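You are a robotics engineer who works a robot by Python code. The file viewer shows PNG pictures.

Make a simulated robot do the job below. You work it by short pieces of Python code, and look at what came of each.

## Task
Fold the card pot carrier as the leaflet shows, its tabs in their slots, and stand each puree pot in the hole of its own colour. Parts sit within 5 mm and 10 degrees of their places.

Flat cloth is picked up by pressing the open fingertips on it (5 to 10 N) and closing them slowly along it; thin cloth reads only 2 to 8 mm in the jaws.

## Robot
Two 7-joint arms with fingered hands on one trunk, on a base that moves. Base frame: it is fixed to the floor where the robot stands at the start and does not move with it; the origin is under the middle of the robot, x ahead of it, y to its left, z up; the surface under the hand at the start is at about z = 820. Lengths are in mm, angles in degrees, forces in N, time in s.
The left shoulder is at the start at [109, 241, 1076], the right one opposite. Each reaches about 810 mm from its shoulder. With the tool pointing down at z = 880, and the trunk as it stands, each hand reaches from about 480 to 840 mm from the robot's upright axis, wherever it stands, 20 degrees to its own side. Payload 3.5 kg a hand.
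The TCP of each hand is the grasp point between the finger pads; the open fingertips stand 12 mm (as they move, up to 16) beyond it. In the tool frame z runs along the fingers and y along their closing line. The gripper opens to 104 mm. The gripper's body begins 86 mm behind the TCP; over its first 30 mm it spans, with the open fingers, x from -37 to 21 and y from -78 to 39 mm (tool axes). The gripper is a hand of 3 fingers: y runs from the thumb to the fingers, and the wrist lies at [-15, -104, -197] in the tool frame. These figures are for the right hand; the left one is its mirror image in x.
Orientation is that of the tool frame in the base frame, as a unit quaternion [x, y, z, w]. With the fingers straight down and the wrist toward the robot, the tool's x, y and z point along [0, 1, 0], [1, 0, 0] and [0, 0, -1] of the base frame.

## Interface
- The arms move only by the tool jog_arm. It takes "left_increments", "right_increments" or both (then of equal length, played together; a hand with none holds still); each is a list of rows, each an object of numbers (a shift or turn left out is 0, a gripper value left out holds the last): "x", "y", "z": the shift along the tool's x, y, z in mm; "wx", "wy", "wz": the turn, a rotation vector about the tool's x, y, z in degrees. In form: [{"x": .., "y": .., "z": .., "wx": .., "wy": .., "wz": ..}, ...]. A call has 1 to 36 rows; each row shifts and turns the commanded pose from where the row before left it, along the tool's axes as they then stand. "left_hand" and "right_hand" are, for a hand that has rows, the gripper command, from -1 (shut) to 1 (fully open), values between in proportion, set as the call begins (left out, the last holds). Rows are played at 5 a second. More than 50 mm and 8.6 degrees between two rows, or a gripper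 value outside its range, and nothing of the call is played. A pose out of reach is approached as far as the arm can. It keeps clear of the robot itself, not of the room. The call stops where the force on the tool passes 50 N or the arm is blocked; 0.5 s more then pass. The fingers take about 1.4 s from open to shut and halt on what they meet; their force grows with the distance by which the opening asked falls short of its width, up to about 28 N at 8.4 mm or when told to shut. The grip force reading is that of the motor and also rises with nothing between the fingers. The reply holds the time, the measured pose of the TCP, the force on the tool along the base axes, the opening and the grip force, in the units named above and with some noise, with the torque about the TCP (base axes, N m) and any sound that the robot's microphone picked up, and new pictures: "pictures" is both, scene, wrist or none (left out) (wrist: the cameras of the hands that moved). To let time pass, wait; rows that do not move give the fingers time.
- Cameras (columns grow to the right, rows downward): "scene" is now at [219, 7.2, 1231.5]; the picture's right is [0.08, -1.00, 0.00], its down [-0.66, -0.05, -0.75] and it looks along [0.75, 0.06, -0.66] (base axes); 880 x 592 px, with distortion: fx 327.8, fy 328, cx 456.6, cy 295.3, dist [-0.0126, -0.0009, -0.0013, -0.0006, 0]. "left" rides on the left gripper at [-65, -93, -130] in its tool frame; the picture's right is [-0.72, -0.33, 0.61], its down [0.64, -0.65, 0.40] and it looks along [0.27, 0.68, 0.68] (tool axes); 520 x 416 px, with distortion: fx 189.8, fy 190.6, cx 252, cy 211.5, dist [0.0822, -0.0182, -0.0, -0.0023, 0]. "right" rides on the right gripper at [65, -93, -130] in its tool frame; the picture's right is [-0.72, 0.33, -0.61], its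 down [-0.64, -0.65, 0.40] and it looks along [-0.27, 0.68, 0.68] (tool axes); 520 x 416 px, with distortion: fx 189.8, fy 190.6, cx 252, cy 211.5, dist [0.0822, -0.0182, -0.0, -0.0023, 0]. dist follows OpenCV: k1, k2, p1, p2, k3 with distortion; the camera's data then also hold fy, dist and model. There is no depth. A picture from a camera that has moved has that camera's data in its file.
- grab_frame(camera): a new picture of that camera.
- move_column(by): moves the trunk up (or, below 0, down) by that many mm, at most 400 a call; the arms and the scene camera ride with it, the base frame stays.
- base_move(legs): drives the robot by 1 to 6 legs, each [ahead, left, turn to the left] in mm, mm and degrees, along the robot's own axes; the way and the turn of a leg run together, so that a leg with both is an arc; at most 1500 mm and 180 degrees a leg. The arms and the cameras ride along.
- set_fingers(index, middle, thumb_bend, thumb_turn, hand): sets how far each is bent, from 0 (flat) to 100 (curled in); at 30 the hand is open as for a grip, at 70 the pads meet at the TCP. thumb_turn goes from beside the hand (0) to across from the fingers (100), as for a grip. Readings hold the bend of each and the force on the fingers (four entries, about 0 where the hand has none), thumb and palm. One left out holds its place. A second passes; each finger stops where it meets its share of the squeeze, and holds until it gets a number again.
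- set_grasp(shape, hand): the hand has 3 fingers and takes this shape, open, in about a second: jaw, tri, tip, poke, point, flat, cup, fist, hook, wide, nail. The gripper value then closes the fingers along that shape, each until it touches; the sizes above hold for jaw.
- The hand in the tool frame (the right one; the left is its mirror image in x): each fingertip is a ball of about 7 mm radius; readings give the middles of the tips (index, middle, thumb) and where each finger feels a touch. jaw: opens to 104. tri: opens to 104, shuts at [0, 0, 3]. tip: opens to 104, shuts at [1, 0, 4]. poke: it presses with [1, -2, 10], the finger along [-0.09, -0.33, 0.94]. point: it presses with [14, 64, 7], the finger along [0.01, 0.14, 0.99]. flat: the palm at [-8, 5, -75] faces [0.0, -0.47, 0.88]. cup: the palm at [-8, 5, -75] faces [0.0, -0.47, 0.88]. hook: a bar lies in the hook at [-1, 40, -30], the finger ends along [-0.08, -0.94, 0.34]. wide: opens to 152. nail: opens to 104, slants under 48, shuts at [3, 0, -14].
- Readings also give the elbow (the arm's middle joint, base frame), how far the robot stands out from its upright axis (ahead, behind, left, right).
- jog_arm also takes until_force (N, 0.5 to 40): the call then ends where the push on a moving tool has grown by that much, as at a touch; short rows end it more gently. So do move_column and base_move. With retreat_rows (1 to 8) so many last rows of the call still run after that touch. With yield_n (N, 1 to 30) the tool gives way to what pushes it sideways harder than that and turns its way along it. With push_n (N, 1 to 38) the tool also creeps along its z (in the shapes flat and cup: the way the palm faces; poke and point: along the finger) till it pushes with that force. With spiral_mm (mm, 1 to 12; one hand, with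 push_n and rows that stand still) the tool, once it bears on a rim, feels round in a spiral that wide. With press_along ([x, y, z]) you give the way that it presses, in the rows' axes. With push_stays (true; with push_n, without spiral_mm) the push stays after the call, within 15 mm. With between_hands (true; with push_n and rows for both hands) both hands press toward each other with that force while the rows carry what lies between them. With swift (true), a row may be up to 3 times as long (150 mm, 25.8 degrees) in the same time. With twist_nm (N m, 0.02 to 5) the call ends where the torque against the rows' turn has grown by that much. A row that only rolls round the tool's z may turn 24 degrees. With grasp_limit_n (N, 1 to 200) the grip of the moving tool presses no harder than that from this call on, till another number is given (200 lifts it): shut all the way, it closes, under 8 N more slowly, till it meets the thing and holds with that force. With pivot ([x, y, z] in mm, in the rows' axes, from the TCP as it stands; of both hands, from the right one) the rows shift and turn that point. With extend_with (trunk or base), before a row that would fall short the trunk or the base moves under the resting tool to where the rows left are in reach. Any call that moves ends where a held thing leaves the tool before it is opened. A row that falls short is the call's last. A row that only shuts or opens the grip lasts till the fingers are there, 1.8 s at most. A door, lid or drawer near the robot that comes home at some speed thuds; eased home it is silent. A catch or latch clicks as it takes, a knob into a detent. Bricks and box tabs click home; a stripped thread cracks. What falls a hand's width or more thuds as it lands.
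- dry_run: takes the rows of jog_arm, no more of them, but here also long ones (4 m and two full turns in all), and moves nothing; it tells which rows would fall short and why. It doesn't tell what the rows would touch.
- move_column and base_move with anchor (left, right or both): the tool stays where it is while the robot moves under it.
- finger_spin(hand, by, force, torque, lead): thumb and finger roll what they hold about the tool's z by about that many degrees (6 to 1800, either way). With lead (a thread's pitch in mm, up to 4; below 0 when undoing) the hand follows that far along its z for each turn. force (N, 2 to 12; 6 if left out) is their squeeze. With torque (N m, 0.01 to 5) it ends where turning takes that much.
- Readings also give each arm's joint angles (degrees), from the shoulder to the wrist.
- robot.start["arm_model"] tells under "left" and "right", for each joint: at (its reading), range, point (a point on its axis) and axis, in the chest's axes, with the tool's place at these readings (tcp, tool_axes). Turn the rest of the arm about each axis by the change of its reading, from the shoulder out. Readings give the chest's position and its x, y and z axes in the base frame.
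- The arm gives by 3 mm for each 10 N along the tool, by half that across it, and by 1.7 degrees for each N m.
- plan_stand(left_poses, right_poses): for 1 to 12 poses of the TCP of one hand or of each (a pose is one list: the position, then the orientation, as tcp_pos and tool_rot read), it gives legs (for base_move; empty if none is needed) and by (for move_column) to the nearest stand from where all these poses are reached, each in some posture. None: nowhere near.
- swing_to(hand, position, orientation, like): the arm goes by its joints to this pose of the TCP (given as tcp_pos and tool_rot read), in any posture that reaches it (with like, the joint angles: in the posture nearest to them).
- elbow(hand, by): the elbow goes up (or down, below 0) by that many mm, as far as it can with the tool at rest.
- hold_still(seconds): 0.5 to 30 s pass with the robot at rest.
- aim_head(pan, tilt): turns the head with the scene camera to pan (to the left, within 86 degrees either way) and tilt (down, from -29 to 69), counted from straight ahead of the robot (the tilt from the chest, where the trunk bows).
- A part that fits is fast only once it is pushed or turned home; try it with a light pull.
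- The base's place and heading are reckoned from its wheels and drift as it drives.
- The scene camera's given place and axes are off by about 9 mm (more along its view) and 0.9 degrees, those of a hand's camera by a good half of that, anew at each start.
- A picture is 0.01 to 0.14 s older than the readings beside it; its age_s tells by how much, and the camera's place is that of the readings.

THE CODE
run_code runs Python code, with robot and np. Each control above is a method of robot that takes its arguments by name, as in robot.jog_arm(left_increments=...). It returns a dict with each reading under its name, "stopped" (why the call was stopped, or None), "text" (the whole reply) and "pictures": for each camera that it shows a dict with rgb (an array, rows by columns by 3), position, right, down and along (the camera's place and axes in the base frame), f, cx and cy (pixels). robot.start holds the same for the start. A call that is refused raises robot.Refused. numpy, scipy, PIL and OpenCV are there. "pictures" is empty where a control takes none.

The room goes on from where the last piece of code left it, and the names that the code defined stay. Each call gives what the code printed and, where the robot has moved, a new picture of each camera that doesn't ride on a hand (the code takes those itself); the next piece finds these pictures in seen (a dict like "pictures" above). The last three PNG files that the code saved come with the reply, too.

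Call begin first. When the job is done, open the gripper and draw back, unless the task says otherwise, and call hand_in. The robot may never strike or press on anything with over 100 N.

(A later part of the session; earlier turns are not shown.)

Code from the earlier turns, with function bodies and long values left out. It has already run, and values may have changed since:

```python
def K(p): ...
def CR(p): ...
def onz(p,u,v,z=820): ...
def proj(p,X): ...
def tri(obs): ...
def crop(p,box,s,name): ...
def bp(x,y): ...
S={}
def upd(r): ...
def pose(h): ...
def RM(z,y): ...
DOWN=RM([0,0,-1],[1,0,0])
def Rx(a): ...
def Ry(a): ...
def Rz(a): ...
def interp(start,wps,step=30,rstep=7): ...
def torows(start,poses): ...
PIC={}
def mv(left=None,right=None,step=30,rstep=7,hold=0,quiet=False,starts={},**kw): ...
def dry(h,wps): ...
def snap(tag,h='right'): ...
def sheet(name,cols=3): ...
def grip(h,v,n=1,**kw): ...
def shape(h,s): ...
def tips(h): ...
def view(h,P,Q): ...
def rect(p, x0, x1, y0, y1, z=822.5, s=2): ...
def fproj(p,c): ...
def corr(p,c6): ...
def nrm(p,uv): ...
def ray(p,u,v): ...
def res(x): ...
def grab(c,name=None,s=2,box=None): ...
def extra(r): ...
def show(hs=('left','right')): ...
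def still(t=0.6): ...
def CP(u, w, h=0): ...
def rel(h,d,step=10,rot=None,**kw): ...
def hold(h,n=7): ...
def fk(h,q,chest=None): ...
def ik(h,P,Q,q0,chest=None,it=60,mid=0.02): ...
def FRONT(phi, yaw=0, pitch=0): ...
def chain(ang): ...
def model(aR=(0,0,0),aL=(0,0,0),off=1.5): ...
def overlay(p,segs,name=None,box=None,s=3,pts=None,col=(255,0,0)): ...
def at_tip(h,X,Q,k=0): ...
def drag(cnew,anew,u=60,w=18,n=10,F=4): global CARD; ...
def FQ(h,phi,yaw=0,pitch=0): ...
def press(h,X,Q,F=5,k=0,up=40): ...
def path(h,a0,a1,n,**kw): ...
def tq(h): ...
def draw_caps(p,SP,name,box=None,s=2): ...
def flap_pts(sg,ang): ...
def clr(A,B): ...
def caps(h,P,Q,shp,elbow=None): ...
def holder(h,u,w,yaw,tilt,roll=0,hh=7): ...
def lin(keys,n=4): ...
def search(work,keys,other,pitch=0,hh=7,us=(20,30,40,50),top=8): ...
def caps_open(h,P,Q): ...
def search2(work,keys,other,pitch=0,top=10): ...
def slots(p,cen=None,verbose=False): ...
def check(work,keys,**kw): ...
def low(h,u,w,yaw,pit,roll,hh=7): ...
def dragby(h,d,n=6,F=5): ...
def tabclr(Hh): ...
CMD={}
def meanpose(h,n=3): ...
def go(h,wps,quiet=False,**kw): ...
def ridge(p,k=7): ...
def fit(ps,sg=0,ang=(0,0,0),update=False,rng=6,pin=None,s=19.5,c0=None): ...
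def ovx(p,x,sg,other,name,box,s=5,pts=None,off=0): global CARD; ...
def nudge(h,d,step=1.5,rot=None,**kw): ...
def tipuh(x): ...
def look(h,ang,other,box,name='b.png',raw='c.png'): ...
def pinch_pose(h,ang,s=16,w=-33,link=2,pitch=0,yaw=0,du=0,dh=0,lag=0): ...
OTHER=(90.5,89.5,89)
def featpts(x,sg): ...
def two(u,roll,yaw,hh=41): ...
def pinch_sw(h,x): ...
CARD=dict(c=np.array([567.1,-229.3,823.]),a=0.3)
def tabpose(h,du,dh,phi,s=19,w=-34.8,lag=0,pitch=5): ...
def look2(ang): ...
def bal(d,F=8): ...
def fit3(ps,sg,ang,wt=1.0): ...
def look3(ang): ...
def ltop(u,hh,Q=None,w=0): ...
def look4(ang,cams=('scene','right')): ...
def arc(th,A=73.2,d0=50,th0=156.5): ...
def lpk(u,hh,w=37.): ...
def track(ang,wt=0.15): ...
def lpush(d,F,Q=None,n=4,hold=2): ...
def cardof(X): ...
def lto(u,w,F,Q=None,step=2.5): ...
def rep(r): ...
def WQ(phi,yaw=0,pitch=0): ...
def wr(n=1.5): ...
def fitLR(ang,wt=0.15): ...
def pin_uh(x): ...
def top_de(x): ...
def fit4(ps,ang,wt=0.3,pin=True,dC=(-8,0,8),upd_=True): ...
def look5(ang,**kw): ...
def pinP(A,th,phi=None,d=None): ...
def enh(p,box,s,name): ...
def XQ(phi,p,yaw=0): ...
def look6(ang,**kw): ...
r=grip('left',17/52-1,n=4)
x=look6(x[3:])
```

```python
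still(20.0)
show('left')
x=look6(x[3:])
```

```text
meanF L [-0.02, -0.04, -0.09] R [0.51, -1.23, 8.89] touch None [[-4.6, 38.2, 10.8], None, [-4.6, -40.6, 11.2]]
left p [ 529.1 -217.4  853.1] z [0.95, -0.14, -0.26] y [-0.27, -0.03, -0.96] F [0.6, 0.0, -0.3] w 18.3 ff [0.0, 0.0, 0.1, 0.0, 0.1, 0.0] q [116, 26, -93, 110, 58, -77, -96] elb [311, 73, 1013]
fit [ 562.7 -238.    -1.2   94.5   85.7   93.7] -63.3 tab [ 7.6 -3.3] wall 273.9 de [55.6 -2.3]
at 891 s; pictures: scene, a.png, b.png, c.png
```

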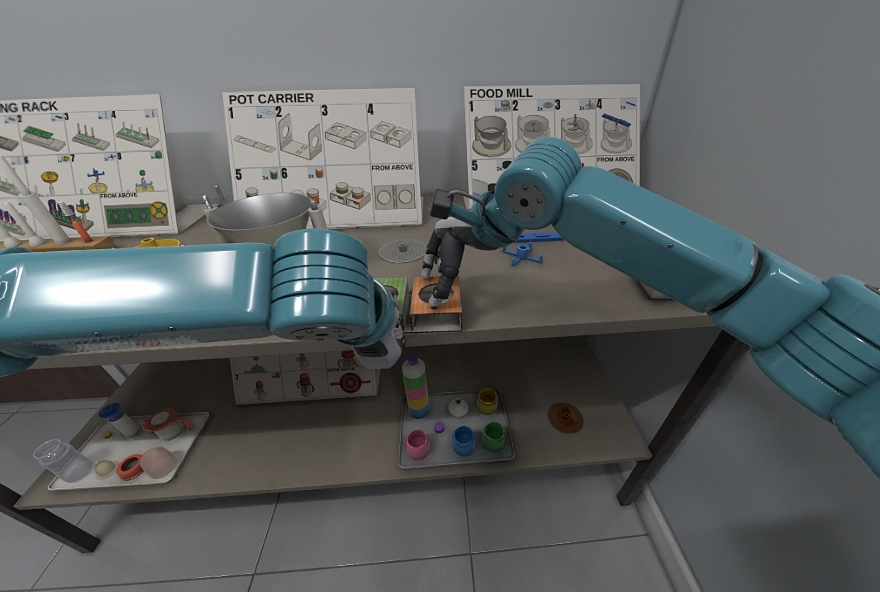

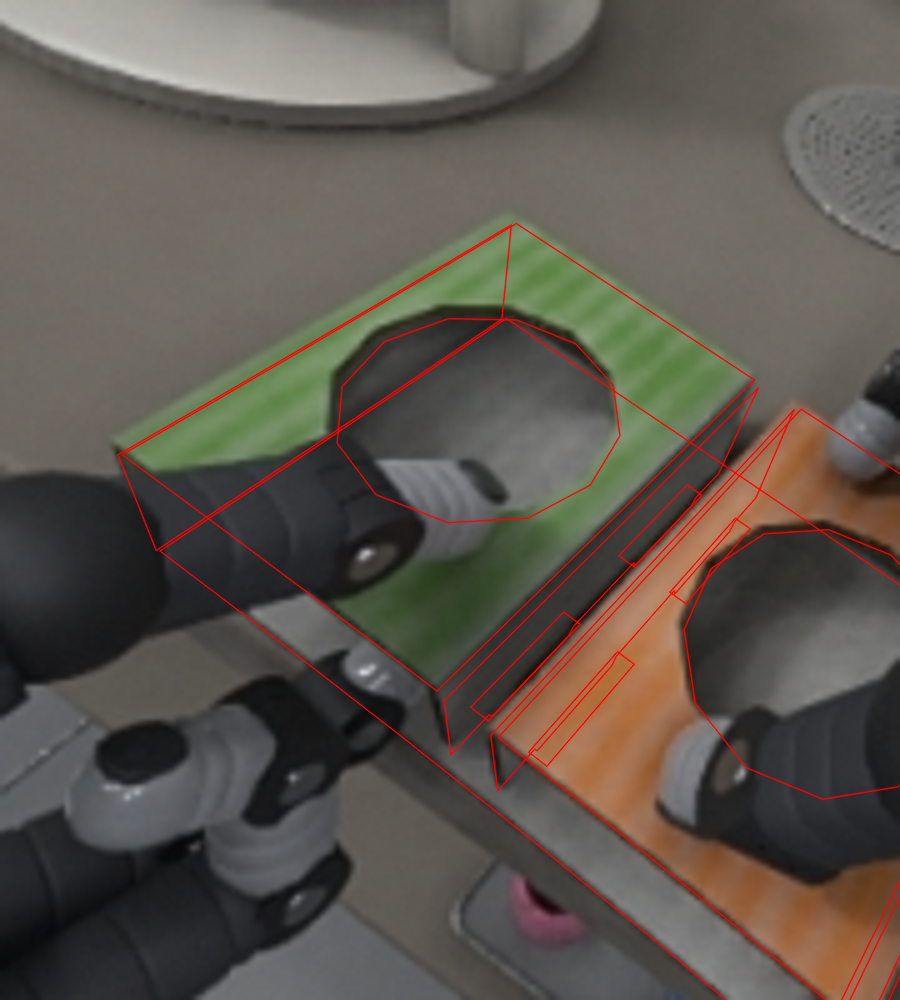

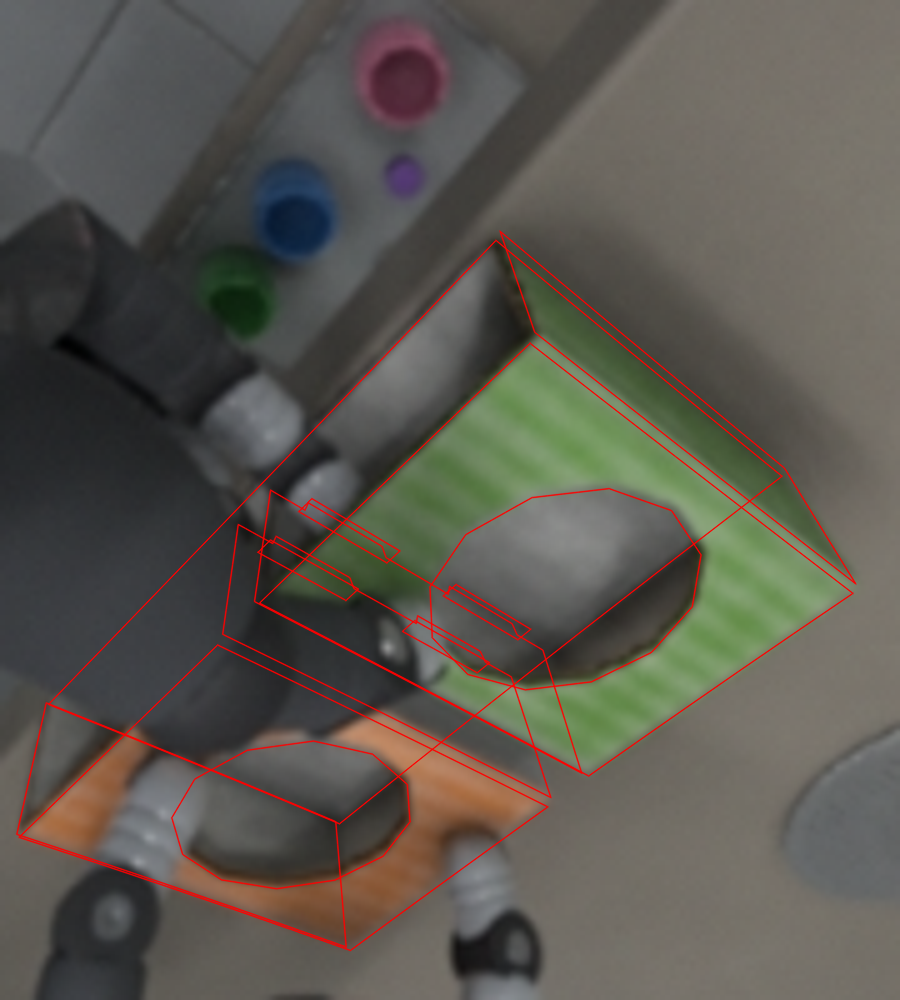

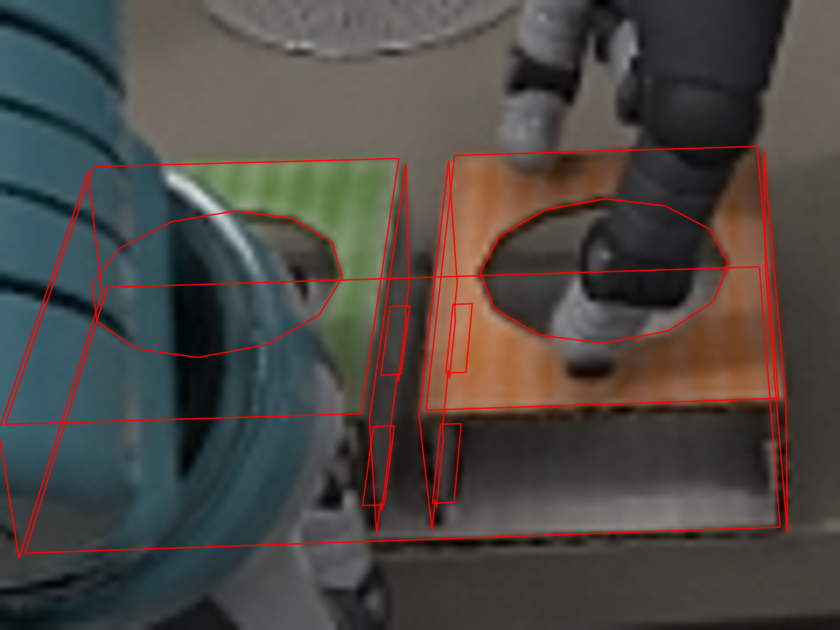

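```python
CMD.clear()
r=rel('left',[-34,2,2],step=4,until_force=4,hold=1)
print(r['stopped']); print(tips('left'))
wps=[(np.array([488,-170,890.]),WQ(170,-8,12)),(np.array([492,-140,925.]),FQ('left',125,10)),(np.array([535,-150,940.]),Rz(-12)*Rx(-22)*DOWN)]
r=dry('left',wps); print(r['text'][:600] if r else r)
```

```text
left p [ 493.9 -217.2  856.9] z [0.95, -0.14, -0.26] y [-0.27, -0.03, -0.96] F [0.1, -0.3, -0.7] w 18.3 ff [0.0, 0.0, 0.1, 0.1, 0.0, 0.1] q [117, 26, -93, 118, 58, -81, -91] elb [311, 82, 1021]
None
[[ 492.9 -218.2  841. ]
 [ 449.5 -218.8  873.7]
 [ 500.8 -217.9  872.5]]
every row is in reach
left fingertips at the last pose, as now bent (base frame): [[551.0, -154.0, 936.0], [537.0, -124.0, 980.0], [518.0, -147.0, 937.0]]
every row is in reach
left fingertips at the last pose, as now bent (base frame): [[551.0, -154.0, 936.0], [537.0, -124.0, 980.0], [518.0, -147.0, 937.0]]
at 893 s; pictures: scene
```

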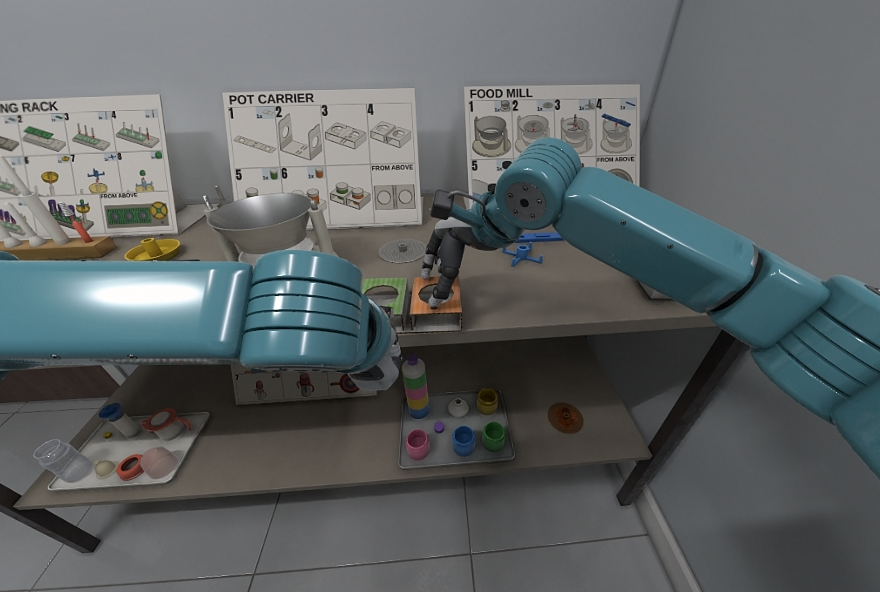

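```python
r=mv(left=wps,step=15,rstep=6,hold=1)
print(r['stopped'])
x=track(x[3:])
p=grab('scene'); crop(p,(340,240,480,350),7,'a.png'); ovx(p,x,-1,OTHER,'b.png',(340,240,480,350),7,off=-1.5)
grab('left','c.png',2)
```

```text
left p [ 535.5 -147.7  939.5] z [-0.08, -0.36, -0.93] y [0.98, -0.21, -0.0] F [0.1, -0.2, -0.2] w 18.3 ff [0.1, 0.1, 0.0, 0.1, 0.1, 0.1] q [101, 34, -50, 92, 72, -84, 45] elb [286, 125, 962]
None
fit [ 562.4 -238.8   -1.8   93.3   87.8   89.3] -29.6
tab [ 6.2 -4.4] sum 270.4
at 901 s; pictures: scene, a.png, b.png, c.png
```

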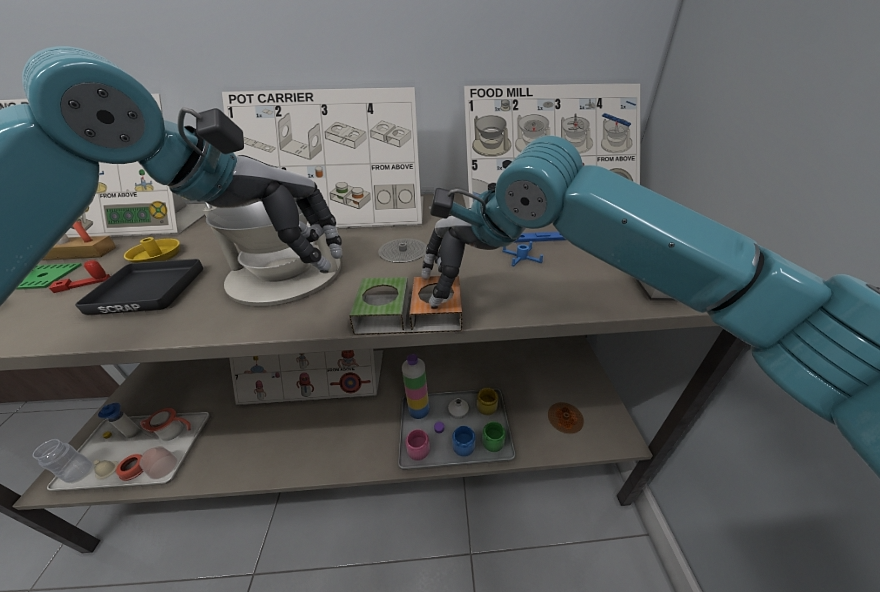

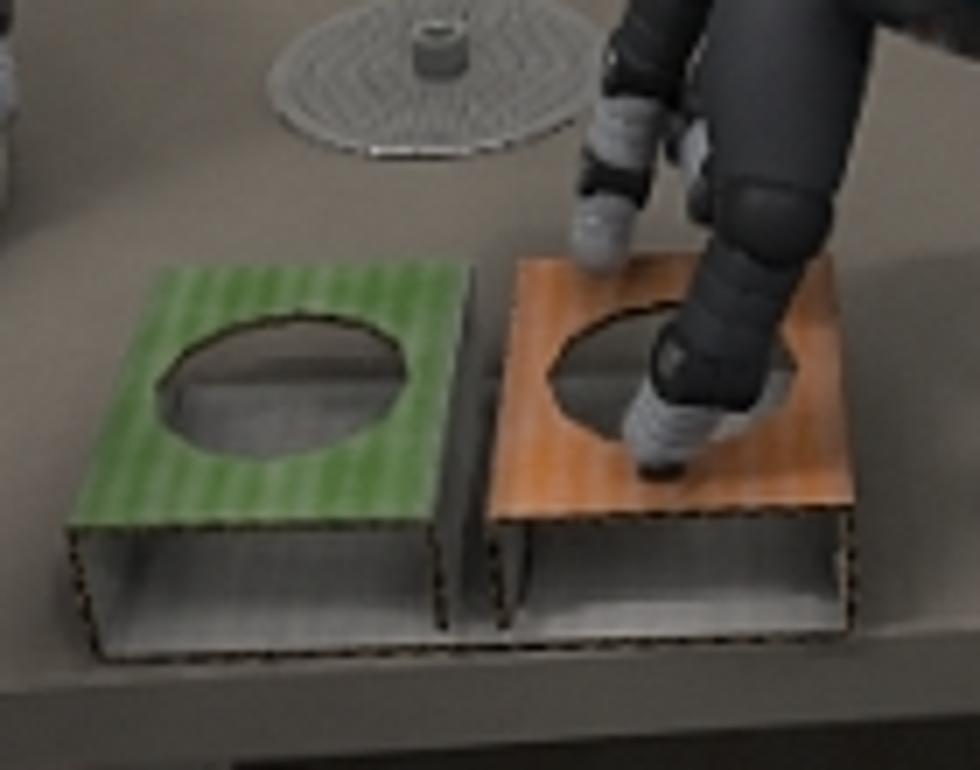

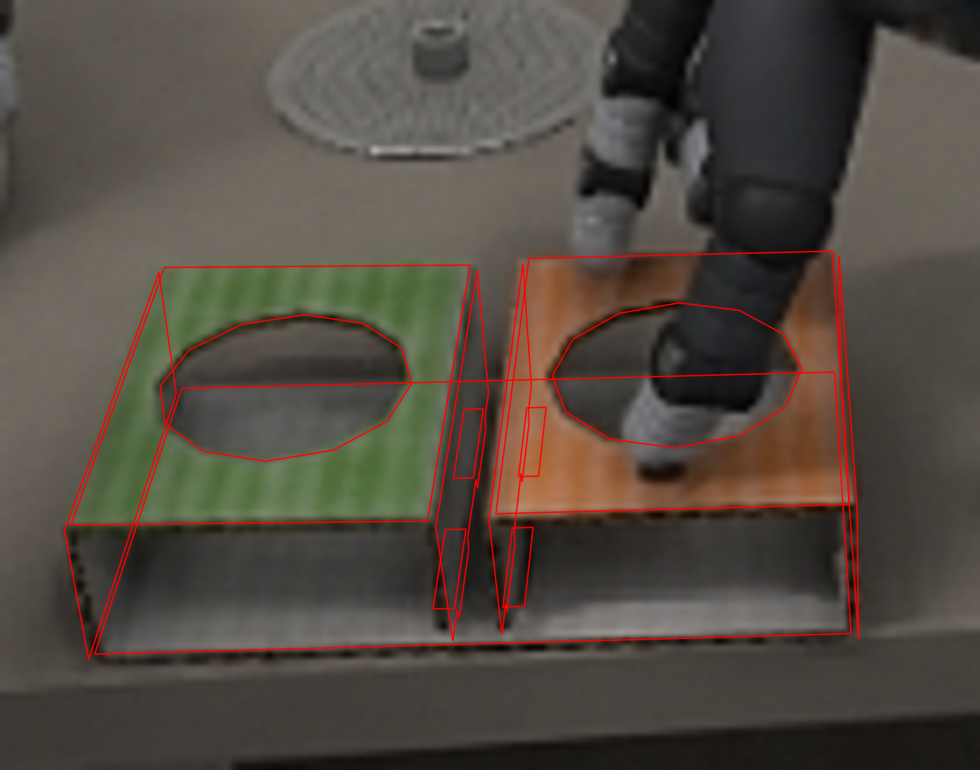

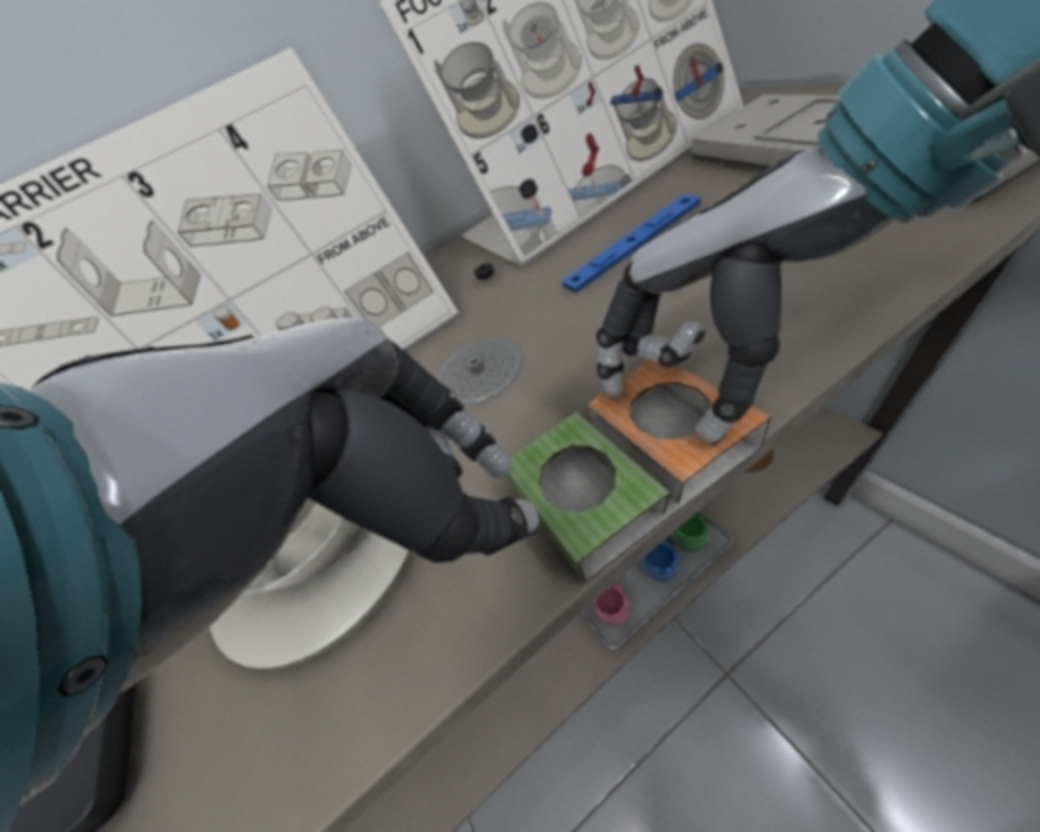

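```python
print(pose('right')[0], tips('right'))
dragby('right',[18,0,0],n=6,F=7)
CARD['c']=CARD['c']+np.array([18,0,0])
x=track(x[3:])
p=grab('scene'); ovx(p,x,-1,OTHER,'b.png',(340,230,480,340),7,off=-1.5)
print(tips('right'))
```

```text
[ 562.2 -272.2  868. ] [[ 597.  -264.1  863.8]
 [ 563.3 -300.6  907.3]
 [ 525.1 -276.9  865.6]]
right p [ 581.1 -271.9  868.4] z [-0.09, 0.42, -0.9] y [0.98, 0.18, -0.01] F [-0.3, 0.0, 7.3] w 68.5 ff [0.0, 0.0, 0.0, 0.0, 7.9, 0.0] q [104, 20, -67, 77, 68, -66, 53] elb [324, -590, 962]
fit [ 574.1 -239.3   -1.6   91.    89.7   86.7] -27.8
tab [ 5.7 -3.7] sum 267.3
[[ 621.4 -262.3  863.8]
 [ 582.6 -300.3  907.7]
 [ 542.1 -274.9  866.5]]
at 903 s; pictures: scene, b.png
```

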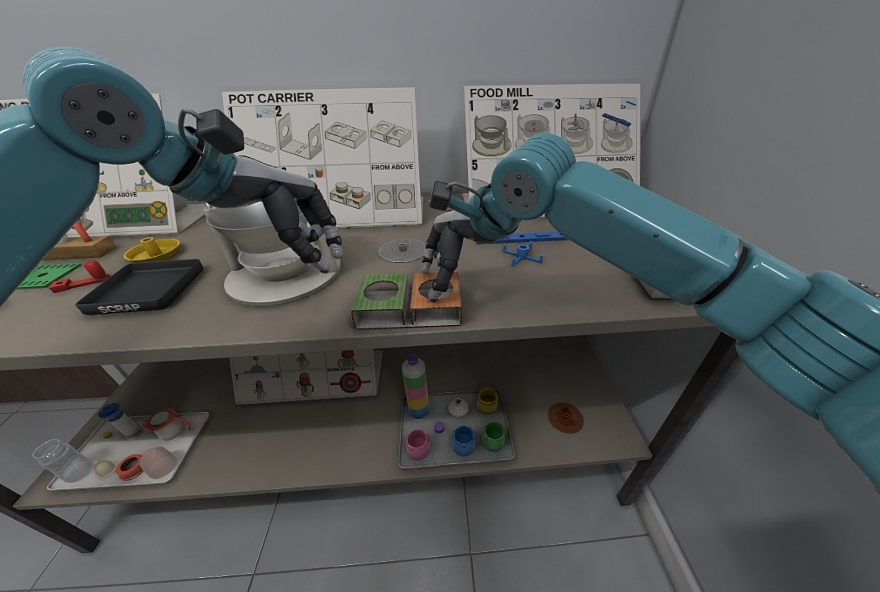

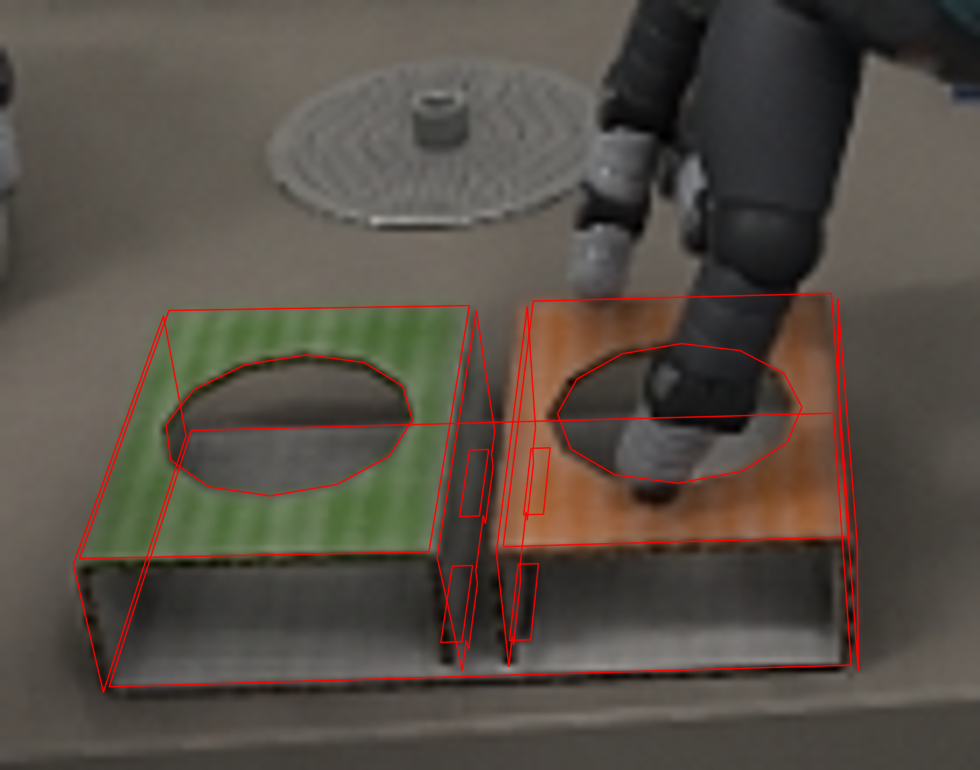

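```python
rel('right',[0,0,16],step=4,hold=1)
grip('right',44/52-1,n=3)
T=tips('right');print(T, S['right_width'])
mid=(T[0]+T[2])/2
tgt=CP(21,-3,34+7+10)
print(tgt,mid)
p,q=pose('right')
# align the closing line with the card's w axis
d=T[0]-T[2]; ang=np.degrees(np.arctan2(d[1],d[0])); print('line yaw',ang,'dz',d[2])
rot=Rz(CARD['a']-ang+3)
q2=rot*q; p2=tgt-rot.apply(mid-p)
mv(right=[(p2,q2)],step=8,hold=2)
print(tips('right'), [cardof(t) for t in tips('right')])
p=grab('scene'); crop(p,(340,220,480,340),7,'a.png'); grab('right','b.png',2)
```

```text
right p [ 582.  -272.1  879.9] z [-0.08, 0.42, -0.91] y [0.98, 0.18, -0.01] F [0.5, 0.5, -0.2] w 58.2 ff [0.0, 0.1, 0.1, 0.0, 0.0, 0.0] q [105, 19, -67, 77, 68, -67, 53] elb [323, -586, 966]
[[ 610.  -265.3  876.2]
 [ 583.3 -300.7  918.8]
 [ 552.4 -276.1  877.1]] 42.5
[ 570.5 -260.2  874. ] [ 581.2 -270.7  876.7]
line yaw 10.571908890193157 dz -0.8500408999182127
right p [ 571.2 -260.6  876.1] z [-0.02, 0.43, -0.9] y [1.0, 0.02, -0.01] F [0.2, -1.0, -0.1] w 42.8 ff [0.1, 0.1, 0.0, 0.0, 0.0, 0.0] q [105, 19, -69, 83, 60, -71, 70] elb [324, -584, 964]
[[ 599.9 -258.1  872.9]
 [ 567.9 -288.9  915.3]
 [ 541.4 -259.4  873.6]] [array([-18.1,  26.3,  49.9]), array([-49.8,  -4.8,  92.3]), array([-21.1, -32.1,  50.6])]
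at 907 s; pictures: scene, a.png, b.png
```

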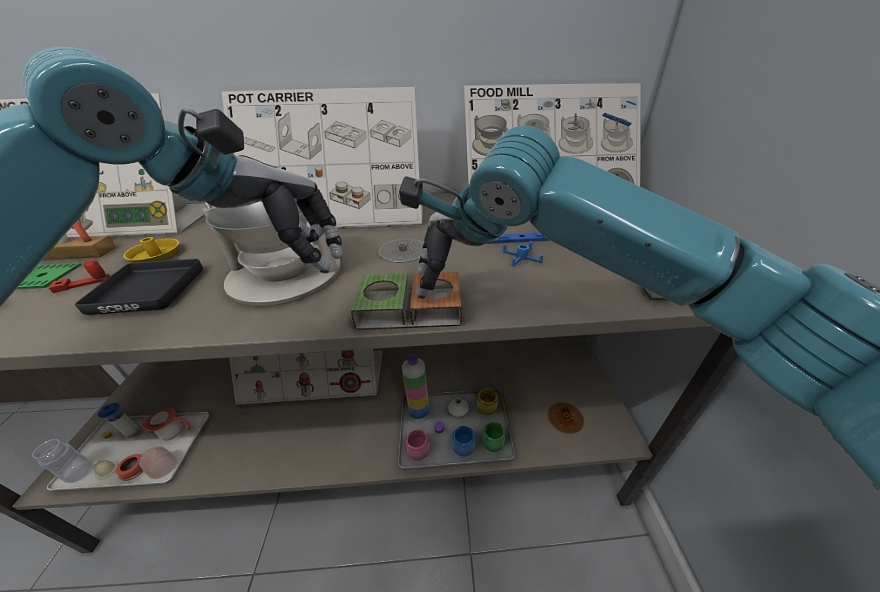

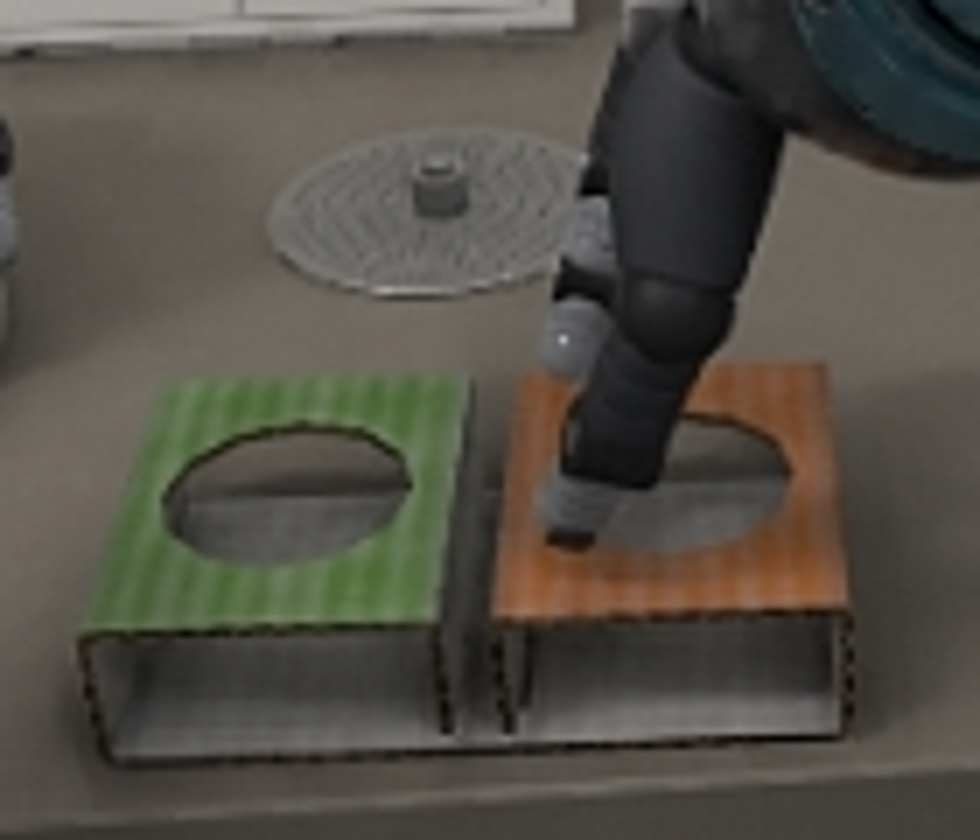

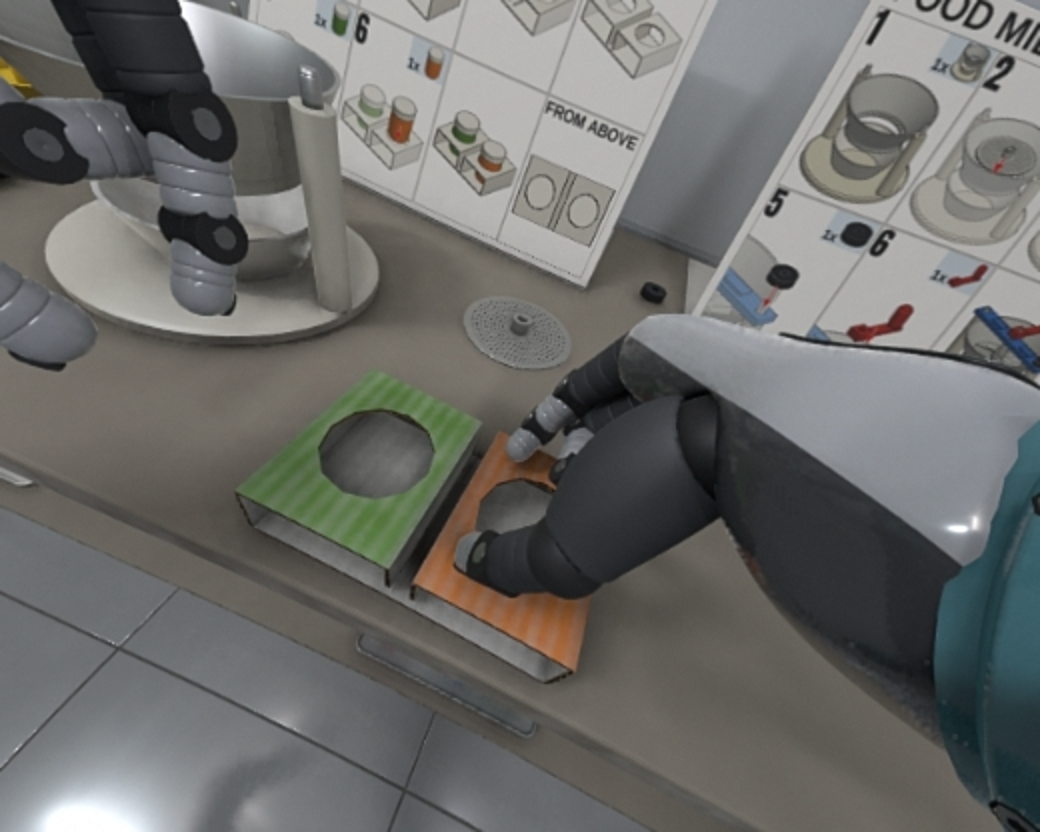

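```python
rel('right',[-2,0,-16],step=1.5,until_force=2.5,quiet=True); hold('right',6)
print(S['right_finger forces'],[cardof(t) for t in tips('right')])
dragby('right',[24,0,0],n=10,F=6)
CARD['c']=CARD['c']+np.array([20,0,0])
x=track(x[3:])
print([cardof(t) for t in tips('right')])
p=grab('scene'); ovx(p,x,-1,OTHER,'b.png',(340,220,480,340),7,off=-1.5)
```

```text
>> stopped in row 9 (right hand): the force on the tool changed by as much as was asked; the commanded pose now lies on the row's line, as far along as the tool got
right p [ 569.1 -262.7  868.1] z [-0.01, 0.43, -0.9] y [1.0, 0.02, -0.01] F [-0.5, -1.1, 6.8] w 44.4 ff [3.5, 0.1, 0.0, 0.0, 3.3, 0.1] q [104, 19, -69, 84, 58, -70, 70] elb [321, -586, 962]
[3.5, 0.1, 0.0, 0.0, 3.3, 0.1] [array([-20.7,  23.9,  42.4]), array([-52.2,  -7. ,  84.2]), array([-23.6, -34.6,  43. ])]
right p [ 592.9 -260.9  869.2] z [-0.02, 0.43, -0.9] y [1.0, 0.02, -0.01] F [-1.9, 1.2, 5.8] w 43.9 ff [3.1, 0.0, 0.0, 0.0, 2.4, 0.0] q [104, 16, -68, 76, 60, -68, 65] elb [323, -569, 962]
fit [ 594.7 -238.1   -2.    94.1   85.8   91.3] -37.3
tab [ 6.2 -2.9] sum 271.1
[array([-18.9,  29.2,  42.7]), array([-51.3,  -3.2,  85.4]), array([-23.5, -31.2,  44.6])]
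at 913 s; pictures: scene, b.png
```

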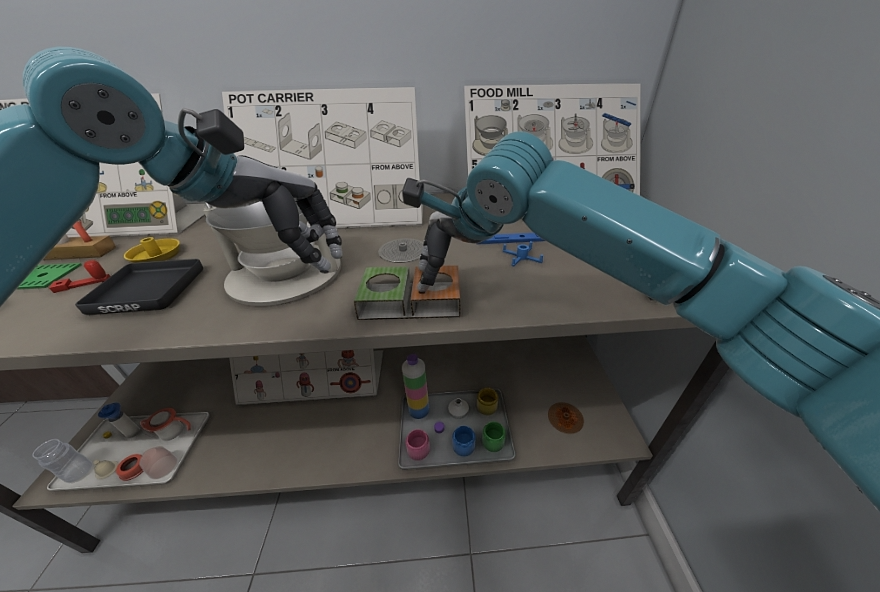

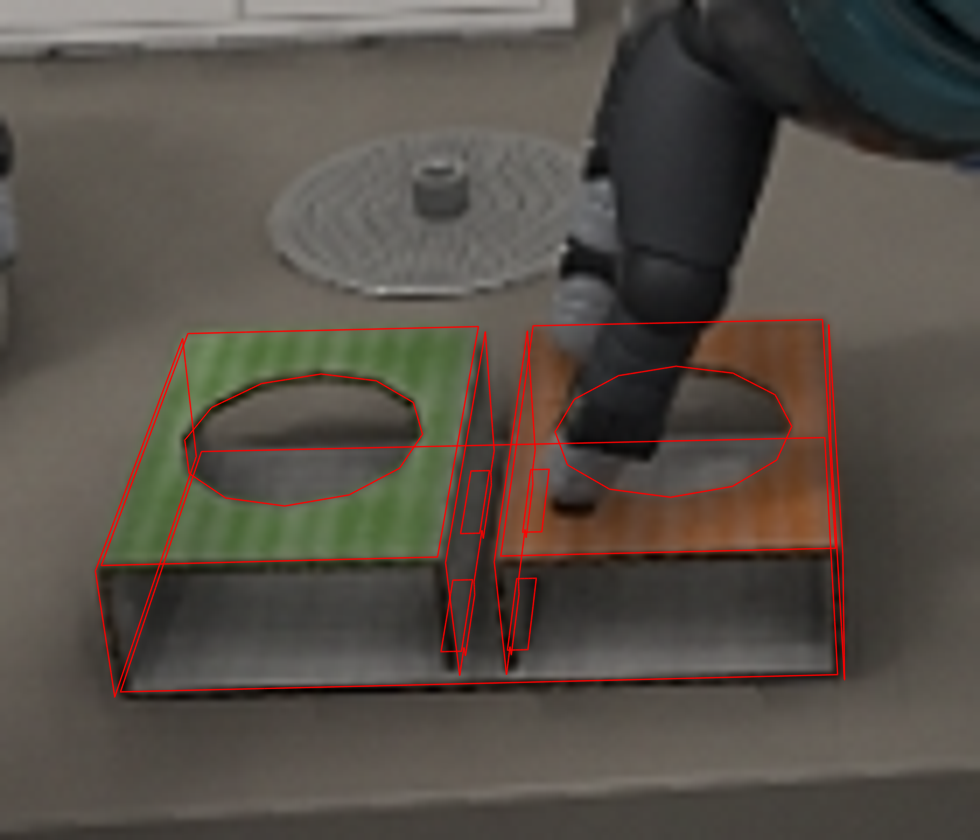

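```python
rel('right',[0,0,18],step=4,hold=1,quiet=True)
wl=[(np.array([500,-60,1030.]),Rz(-12)*Rx(-22)*DOWN)]
r=dry('left',wl)
mv(left=wl,step=20)
T=tips('right');mid=(T[0]+T[2])/2
p,q=pose('right');tgt=CP(-15,-3,34+7+12)
mv(right=[(tgt-(mid-p),q)],step=8,hold=2)
print([cardof(t) for t in tips('right')])
p=grab('scene'); crop(p,(340,220,480,340),7,'a.png'); grab('right','b.png',2)
```

```text
every row is in reach
left fingertips at the last pose, as now bent (base frame): [[514.0, -66.0, 1027.0], [500.0, -36.0, 1072.0], [482.0, -58.0, 1028.0]]
left p [ 500.7  -61.9 1032.3] z [-0.08, -0.37, -0.93] y [0.98, -0.21, 0.0] F [0.1, 0.1, 0.8] w 18.3 ff [0.0, 0.1, 0.0, 0.0, 0.0, 0.0] q [110, 43, -41, 89, 83, -96, 38] elb [263, 160, 1005]
right p [ 590.2 -224.2  879.1] z [-0.02, 0.42, -0.91] y [1.0, 0.02, -0.01] F [0.6, -0.1, 1.0] w 44.7 ff [0.0, 0.0, 0.0, 0.1, 0.1, 0.0] q [106, 10, -68, 72, 58, -70, 67] elb [327, -540, 972]
[array([17.6, 25.2, 52.5]), array([-14.6,  -7.1,  95.4]), array([ 14.2, -34.1,  54.1])]
at 918 s; pictures: scene, a.png, b.png
```

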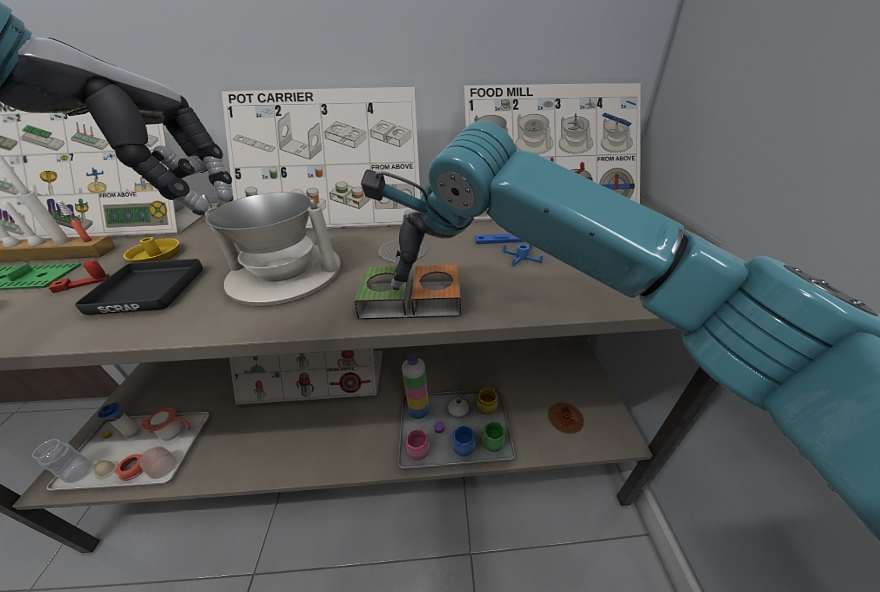

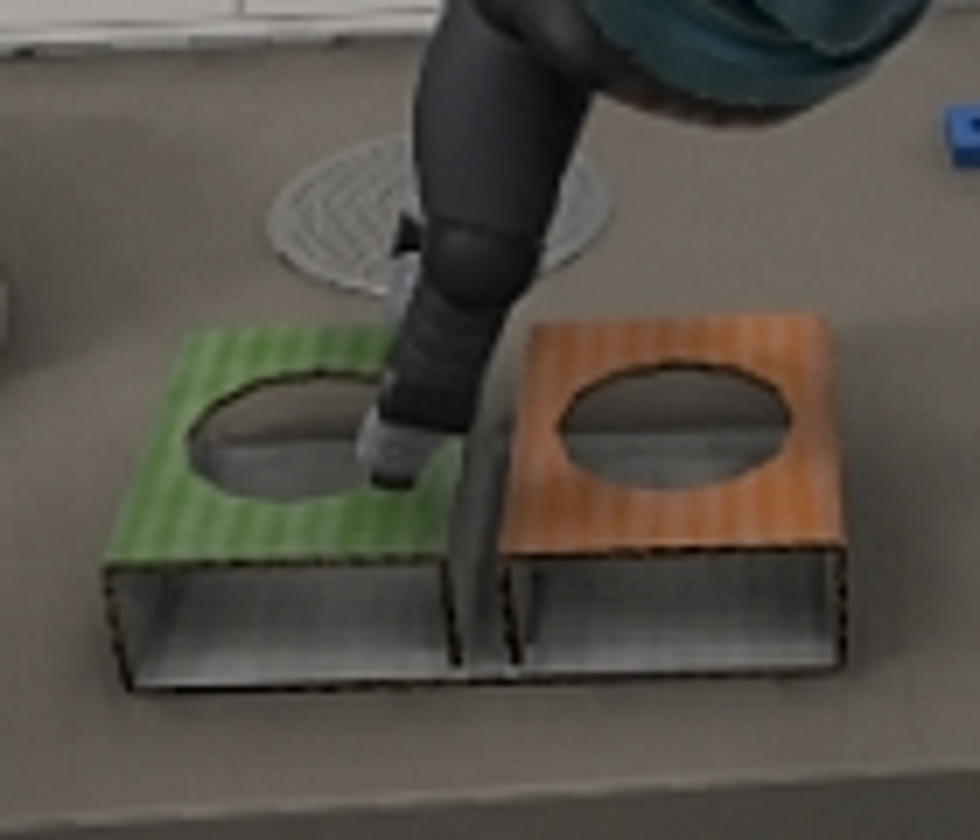

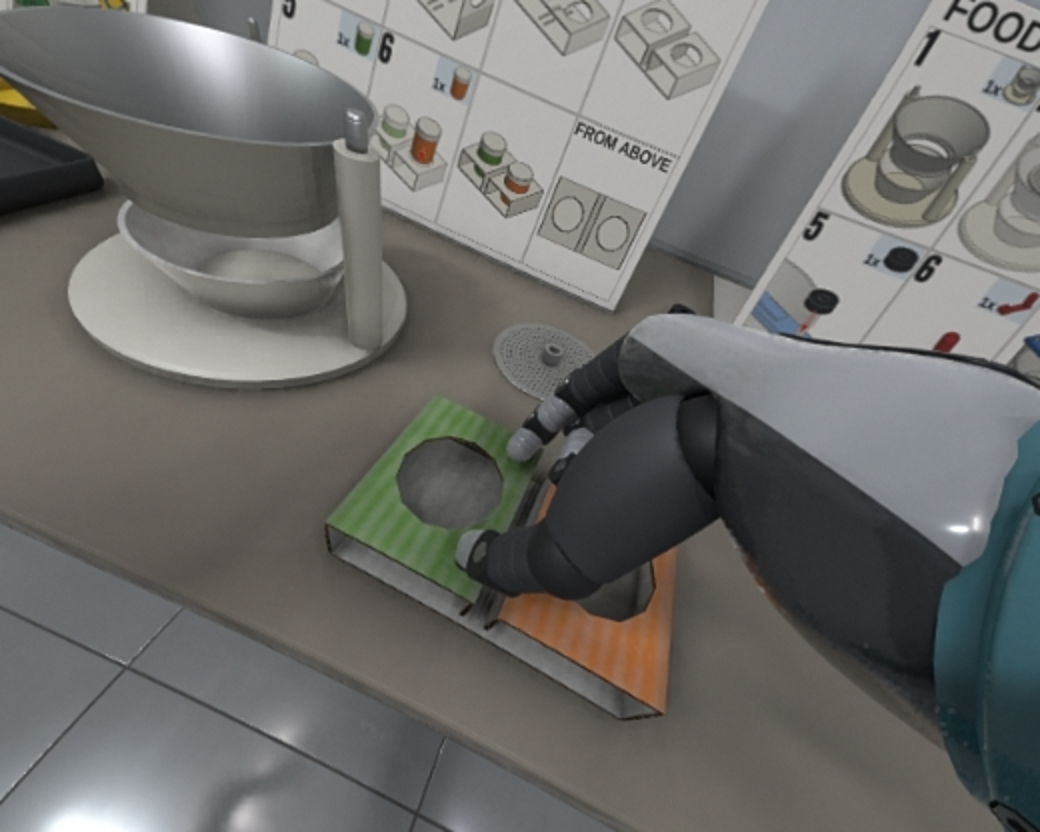

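```python
rel('right',[4,4,0],step=4,quiet=True)
rel('right',[0,0,-18],step=1.5,until_force=2.5,quiet=True); hold('right',6)
print(S['right_finger forces'],[cardof(t) for t in tips('right')])
still(2.0)
p=grab('scene'); crop(p,(340,220,480,340),7,'a.png')
rel('right',[0,0,25],step=4,hold=1,quiet=True)
mv(right=[(np.array([560,-360,1000.]),pose('right')[1])],step=20,hold=1)
x=track(x[3:])
p=grab('scene'); crop(p,(340,220,480,340),7,'b.png'); ovx(p,x,-1,OTHER,'c.png',(340,220,480,340),7,off=-1.5)
```

```text
>> stopped in row 9 (right hand): the force on the tool changed by as much as was asked; the commanded pose now lies on the row's line, as far along as the tool got
right p [ 594.6 -221.9  869. ] z [-0.01, 0.43, -0.9] y [1.0, 0.02, -0.0] F [1.1, -0.4, 7.5] w 43.2 ff [1.6, 0.0, 0.1, 0.0, 5.5, 0.0] q [104, 10, -68, 71, 57, -68, 66] elb [330, -534, 964]
[1.6, 0.0, 0.1, 0.0, 5.5, 0.0] [array([19.5, 28.1, 41.8]), array([-12.3,  -3. ,  85.2]), array([ 16.6, -29.8,  43.8])]
meanF L [-0.04, 0.12, -0.18] R [0.66, -0.54, 6.47] touch None [[-4.8, 31.5, 12.4], None, [-5.9, -33.4, 11.2]]
right p [ 559.1 -359.3  999.2] z [-0.02, 0.42, -0.91] y [1.0, 0.02, -0.01] F [-0.5, -0.3, 0.9] w 45.7 ff [0.1, 0.1, 0.1, 0.1, 0.0, 0.1] q [114, 28, -57, 83, 72, -84, 58] elb [305, -628, 1017]
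fit [ 596.3 -239.1   -2.    93.7   86.8   90.2] -38.2
tab [ 6.1 -3.7] sum 270.7
at 928 s; pictures: scene, a.png, b.png, c.png
```

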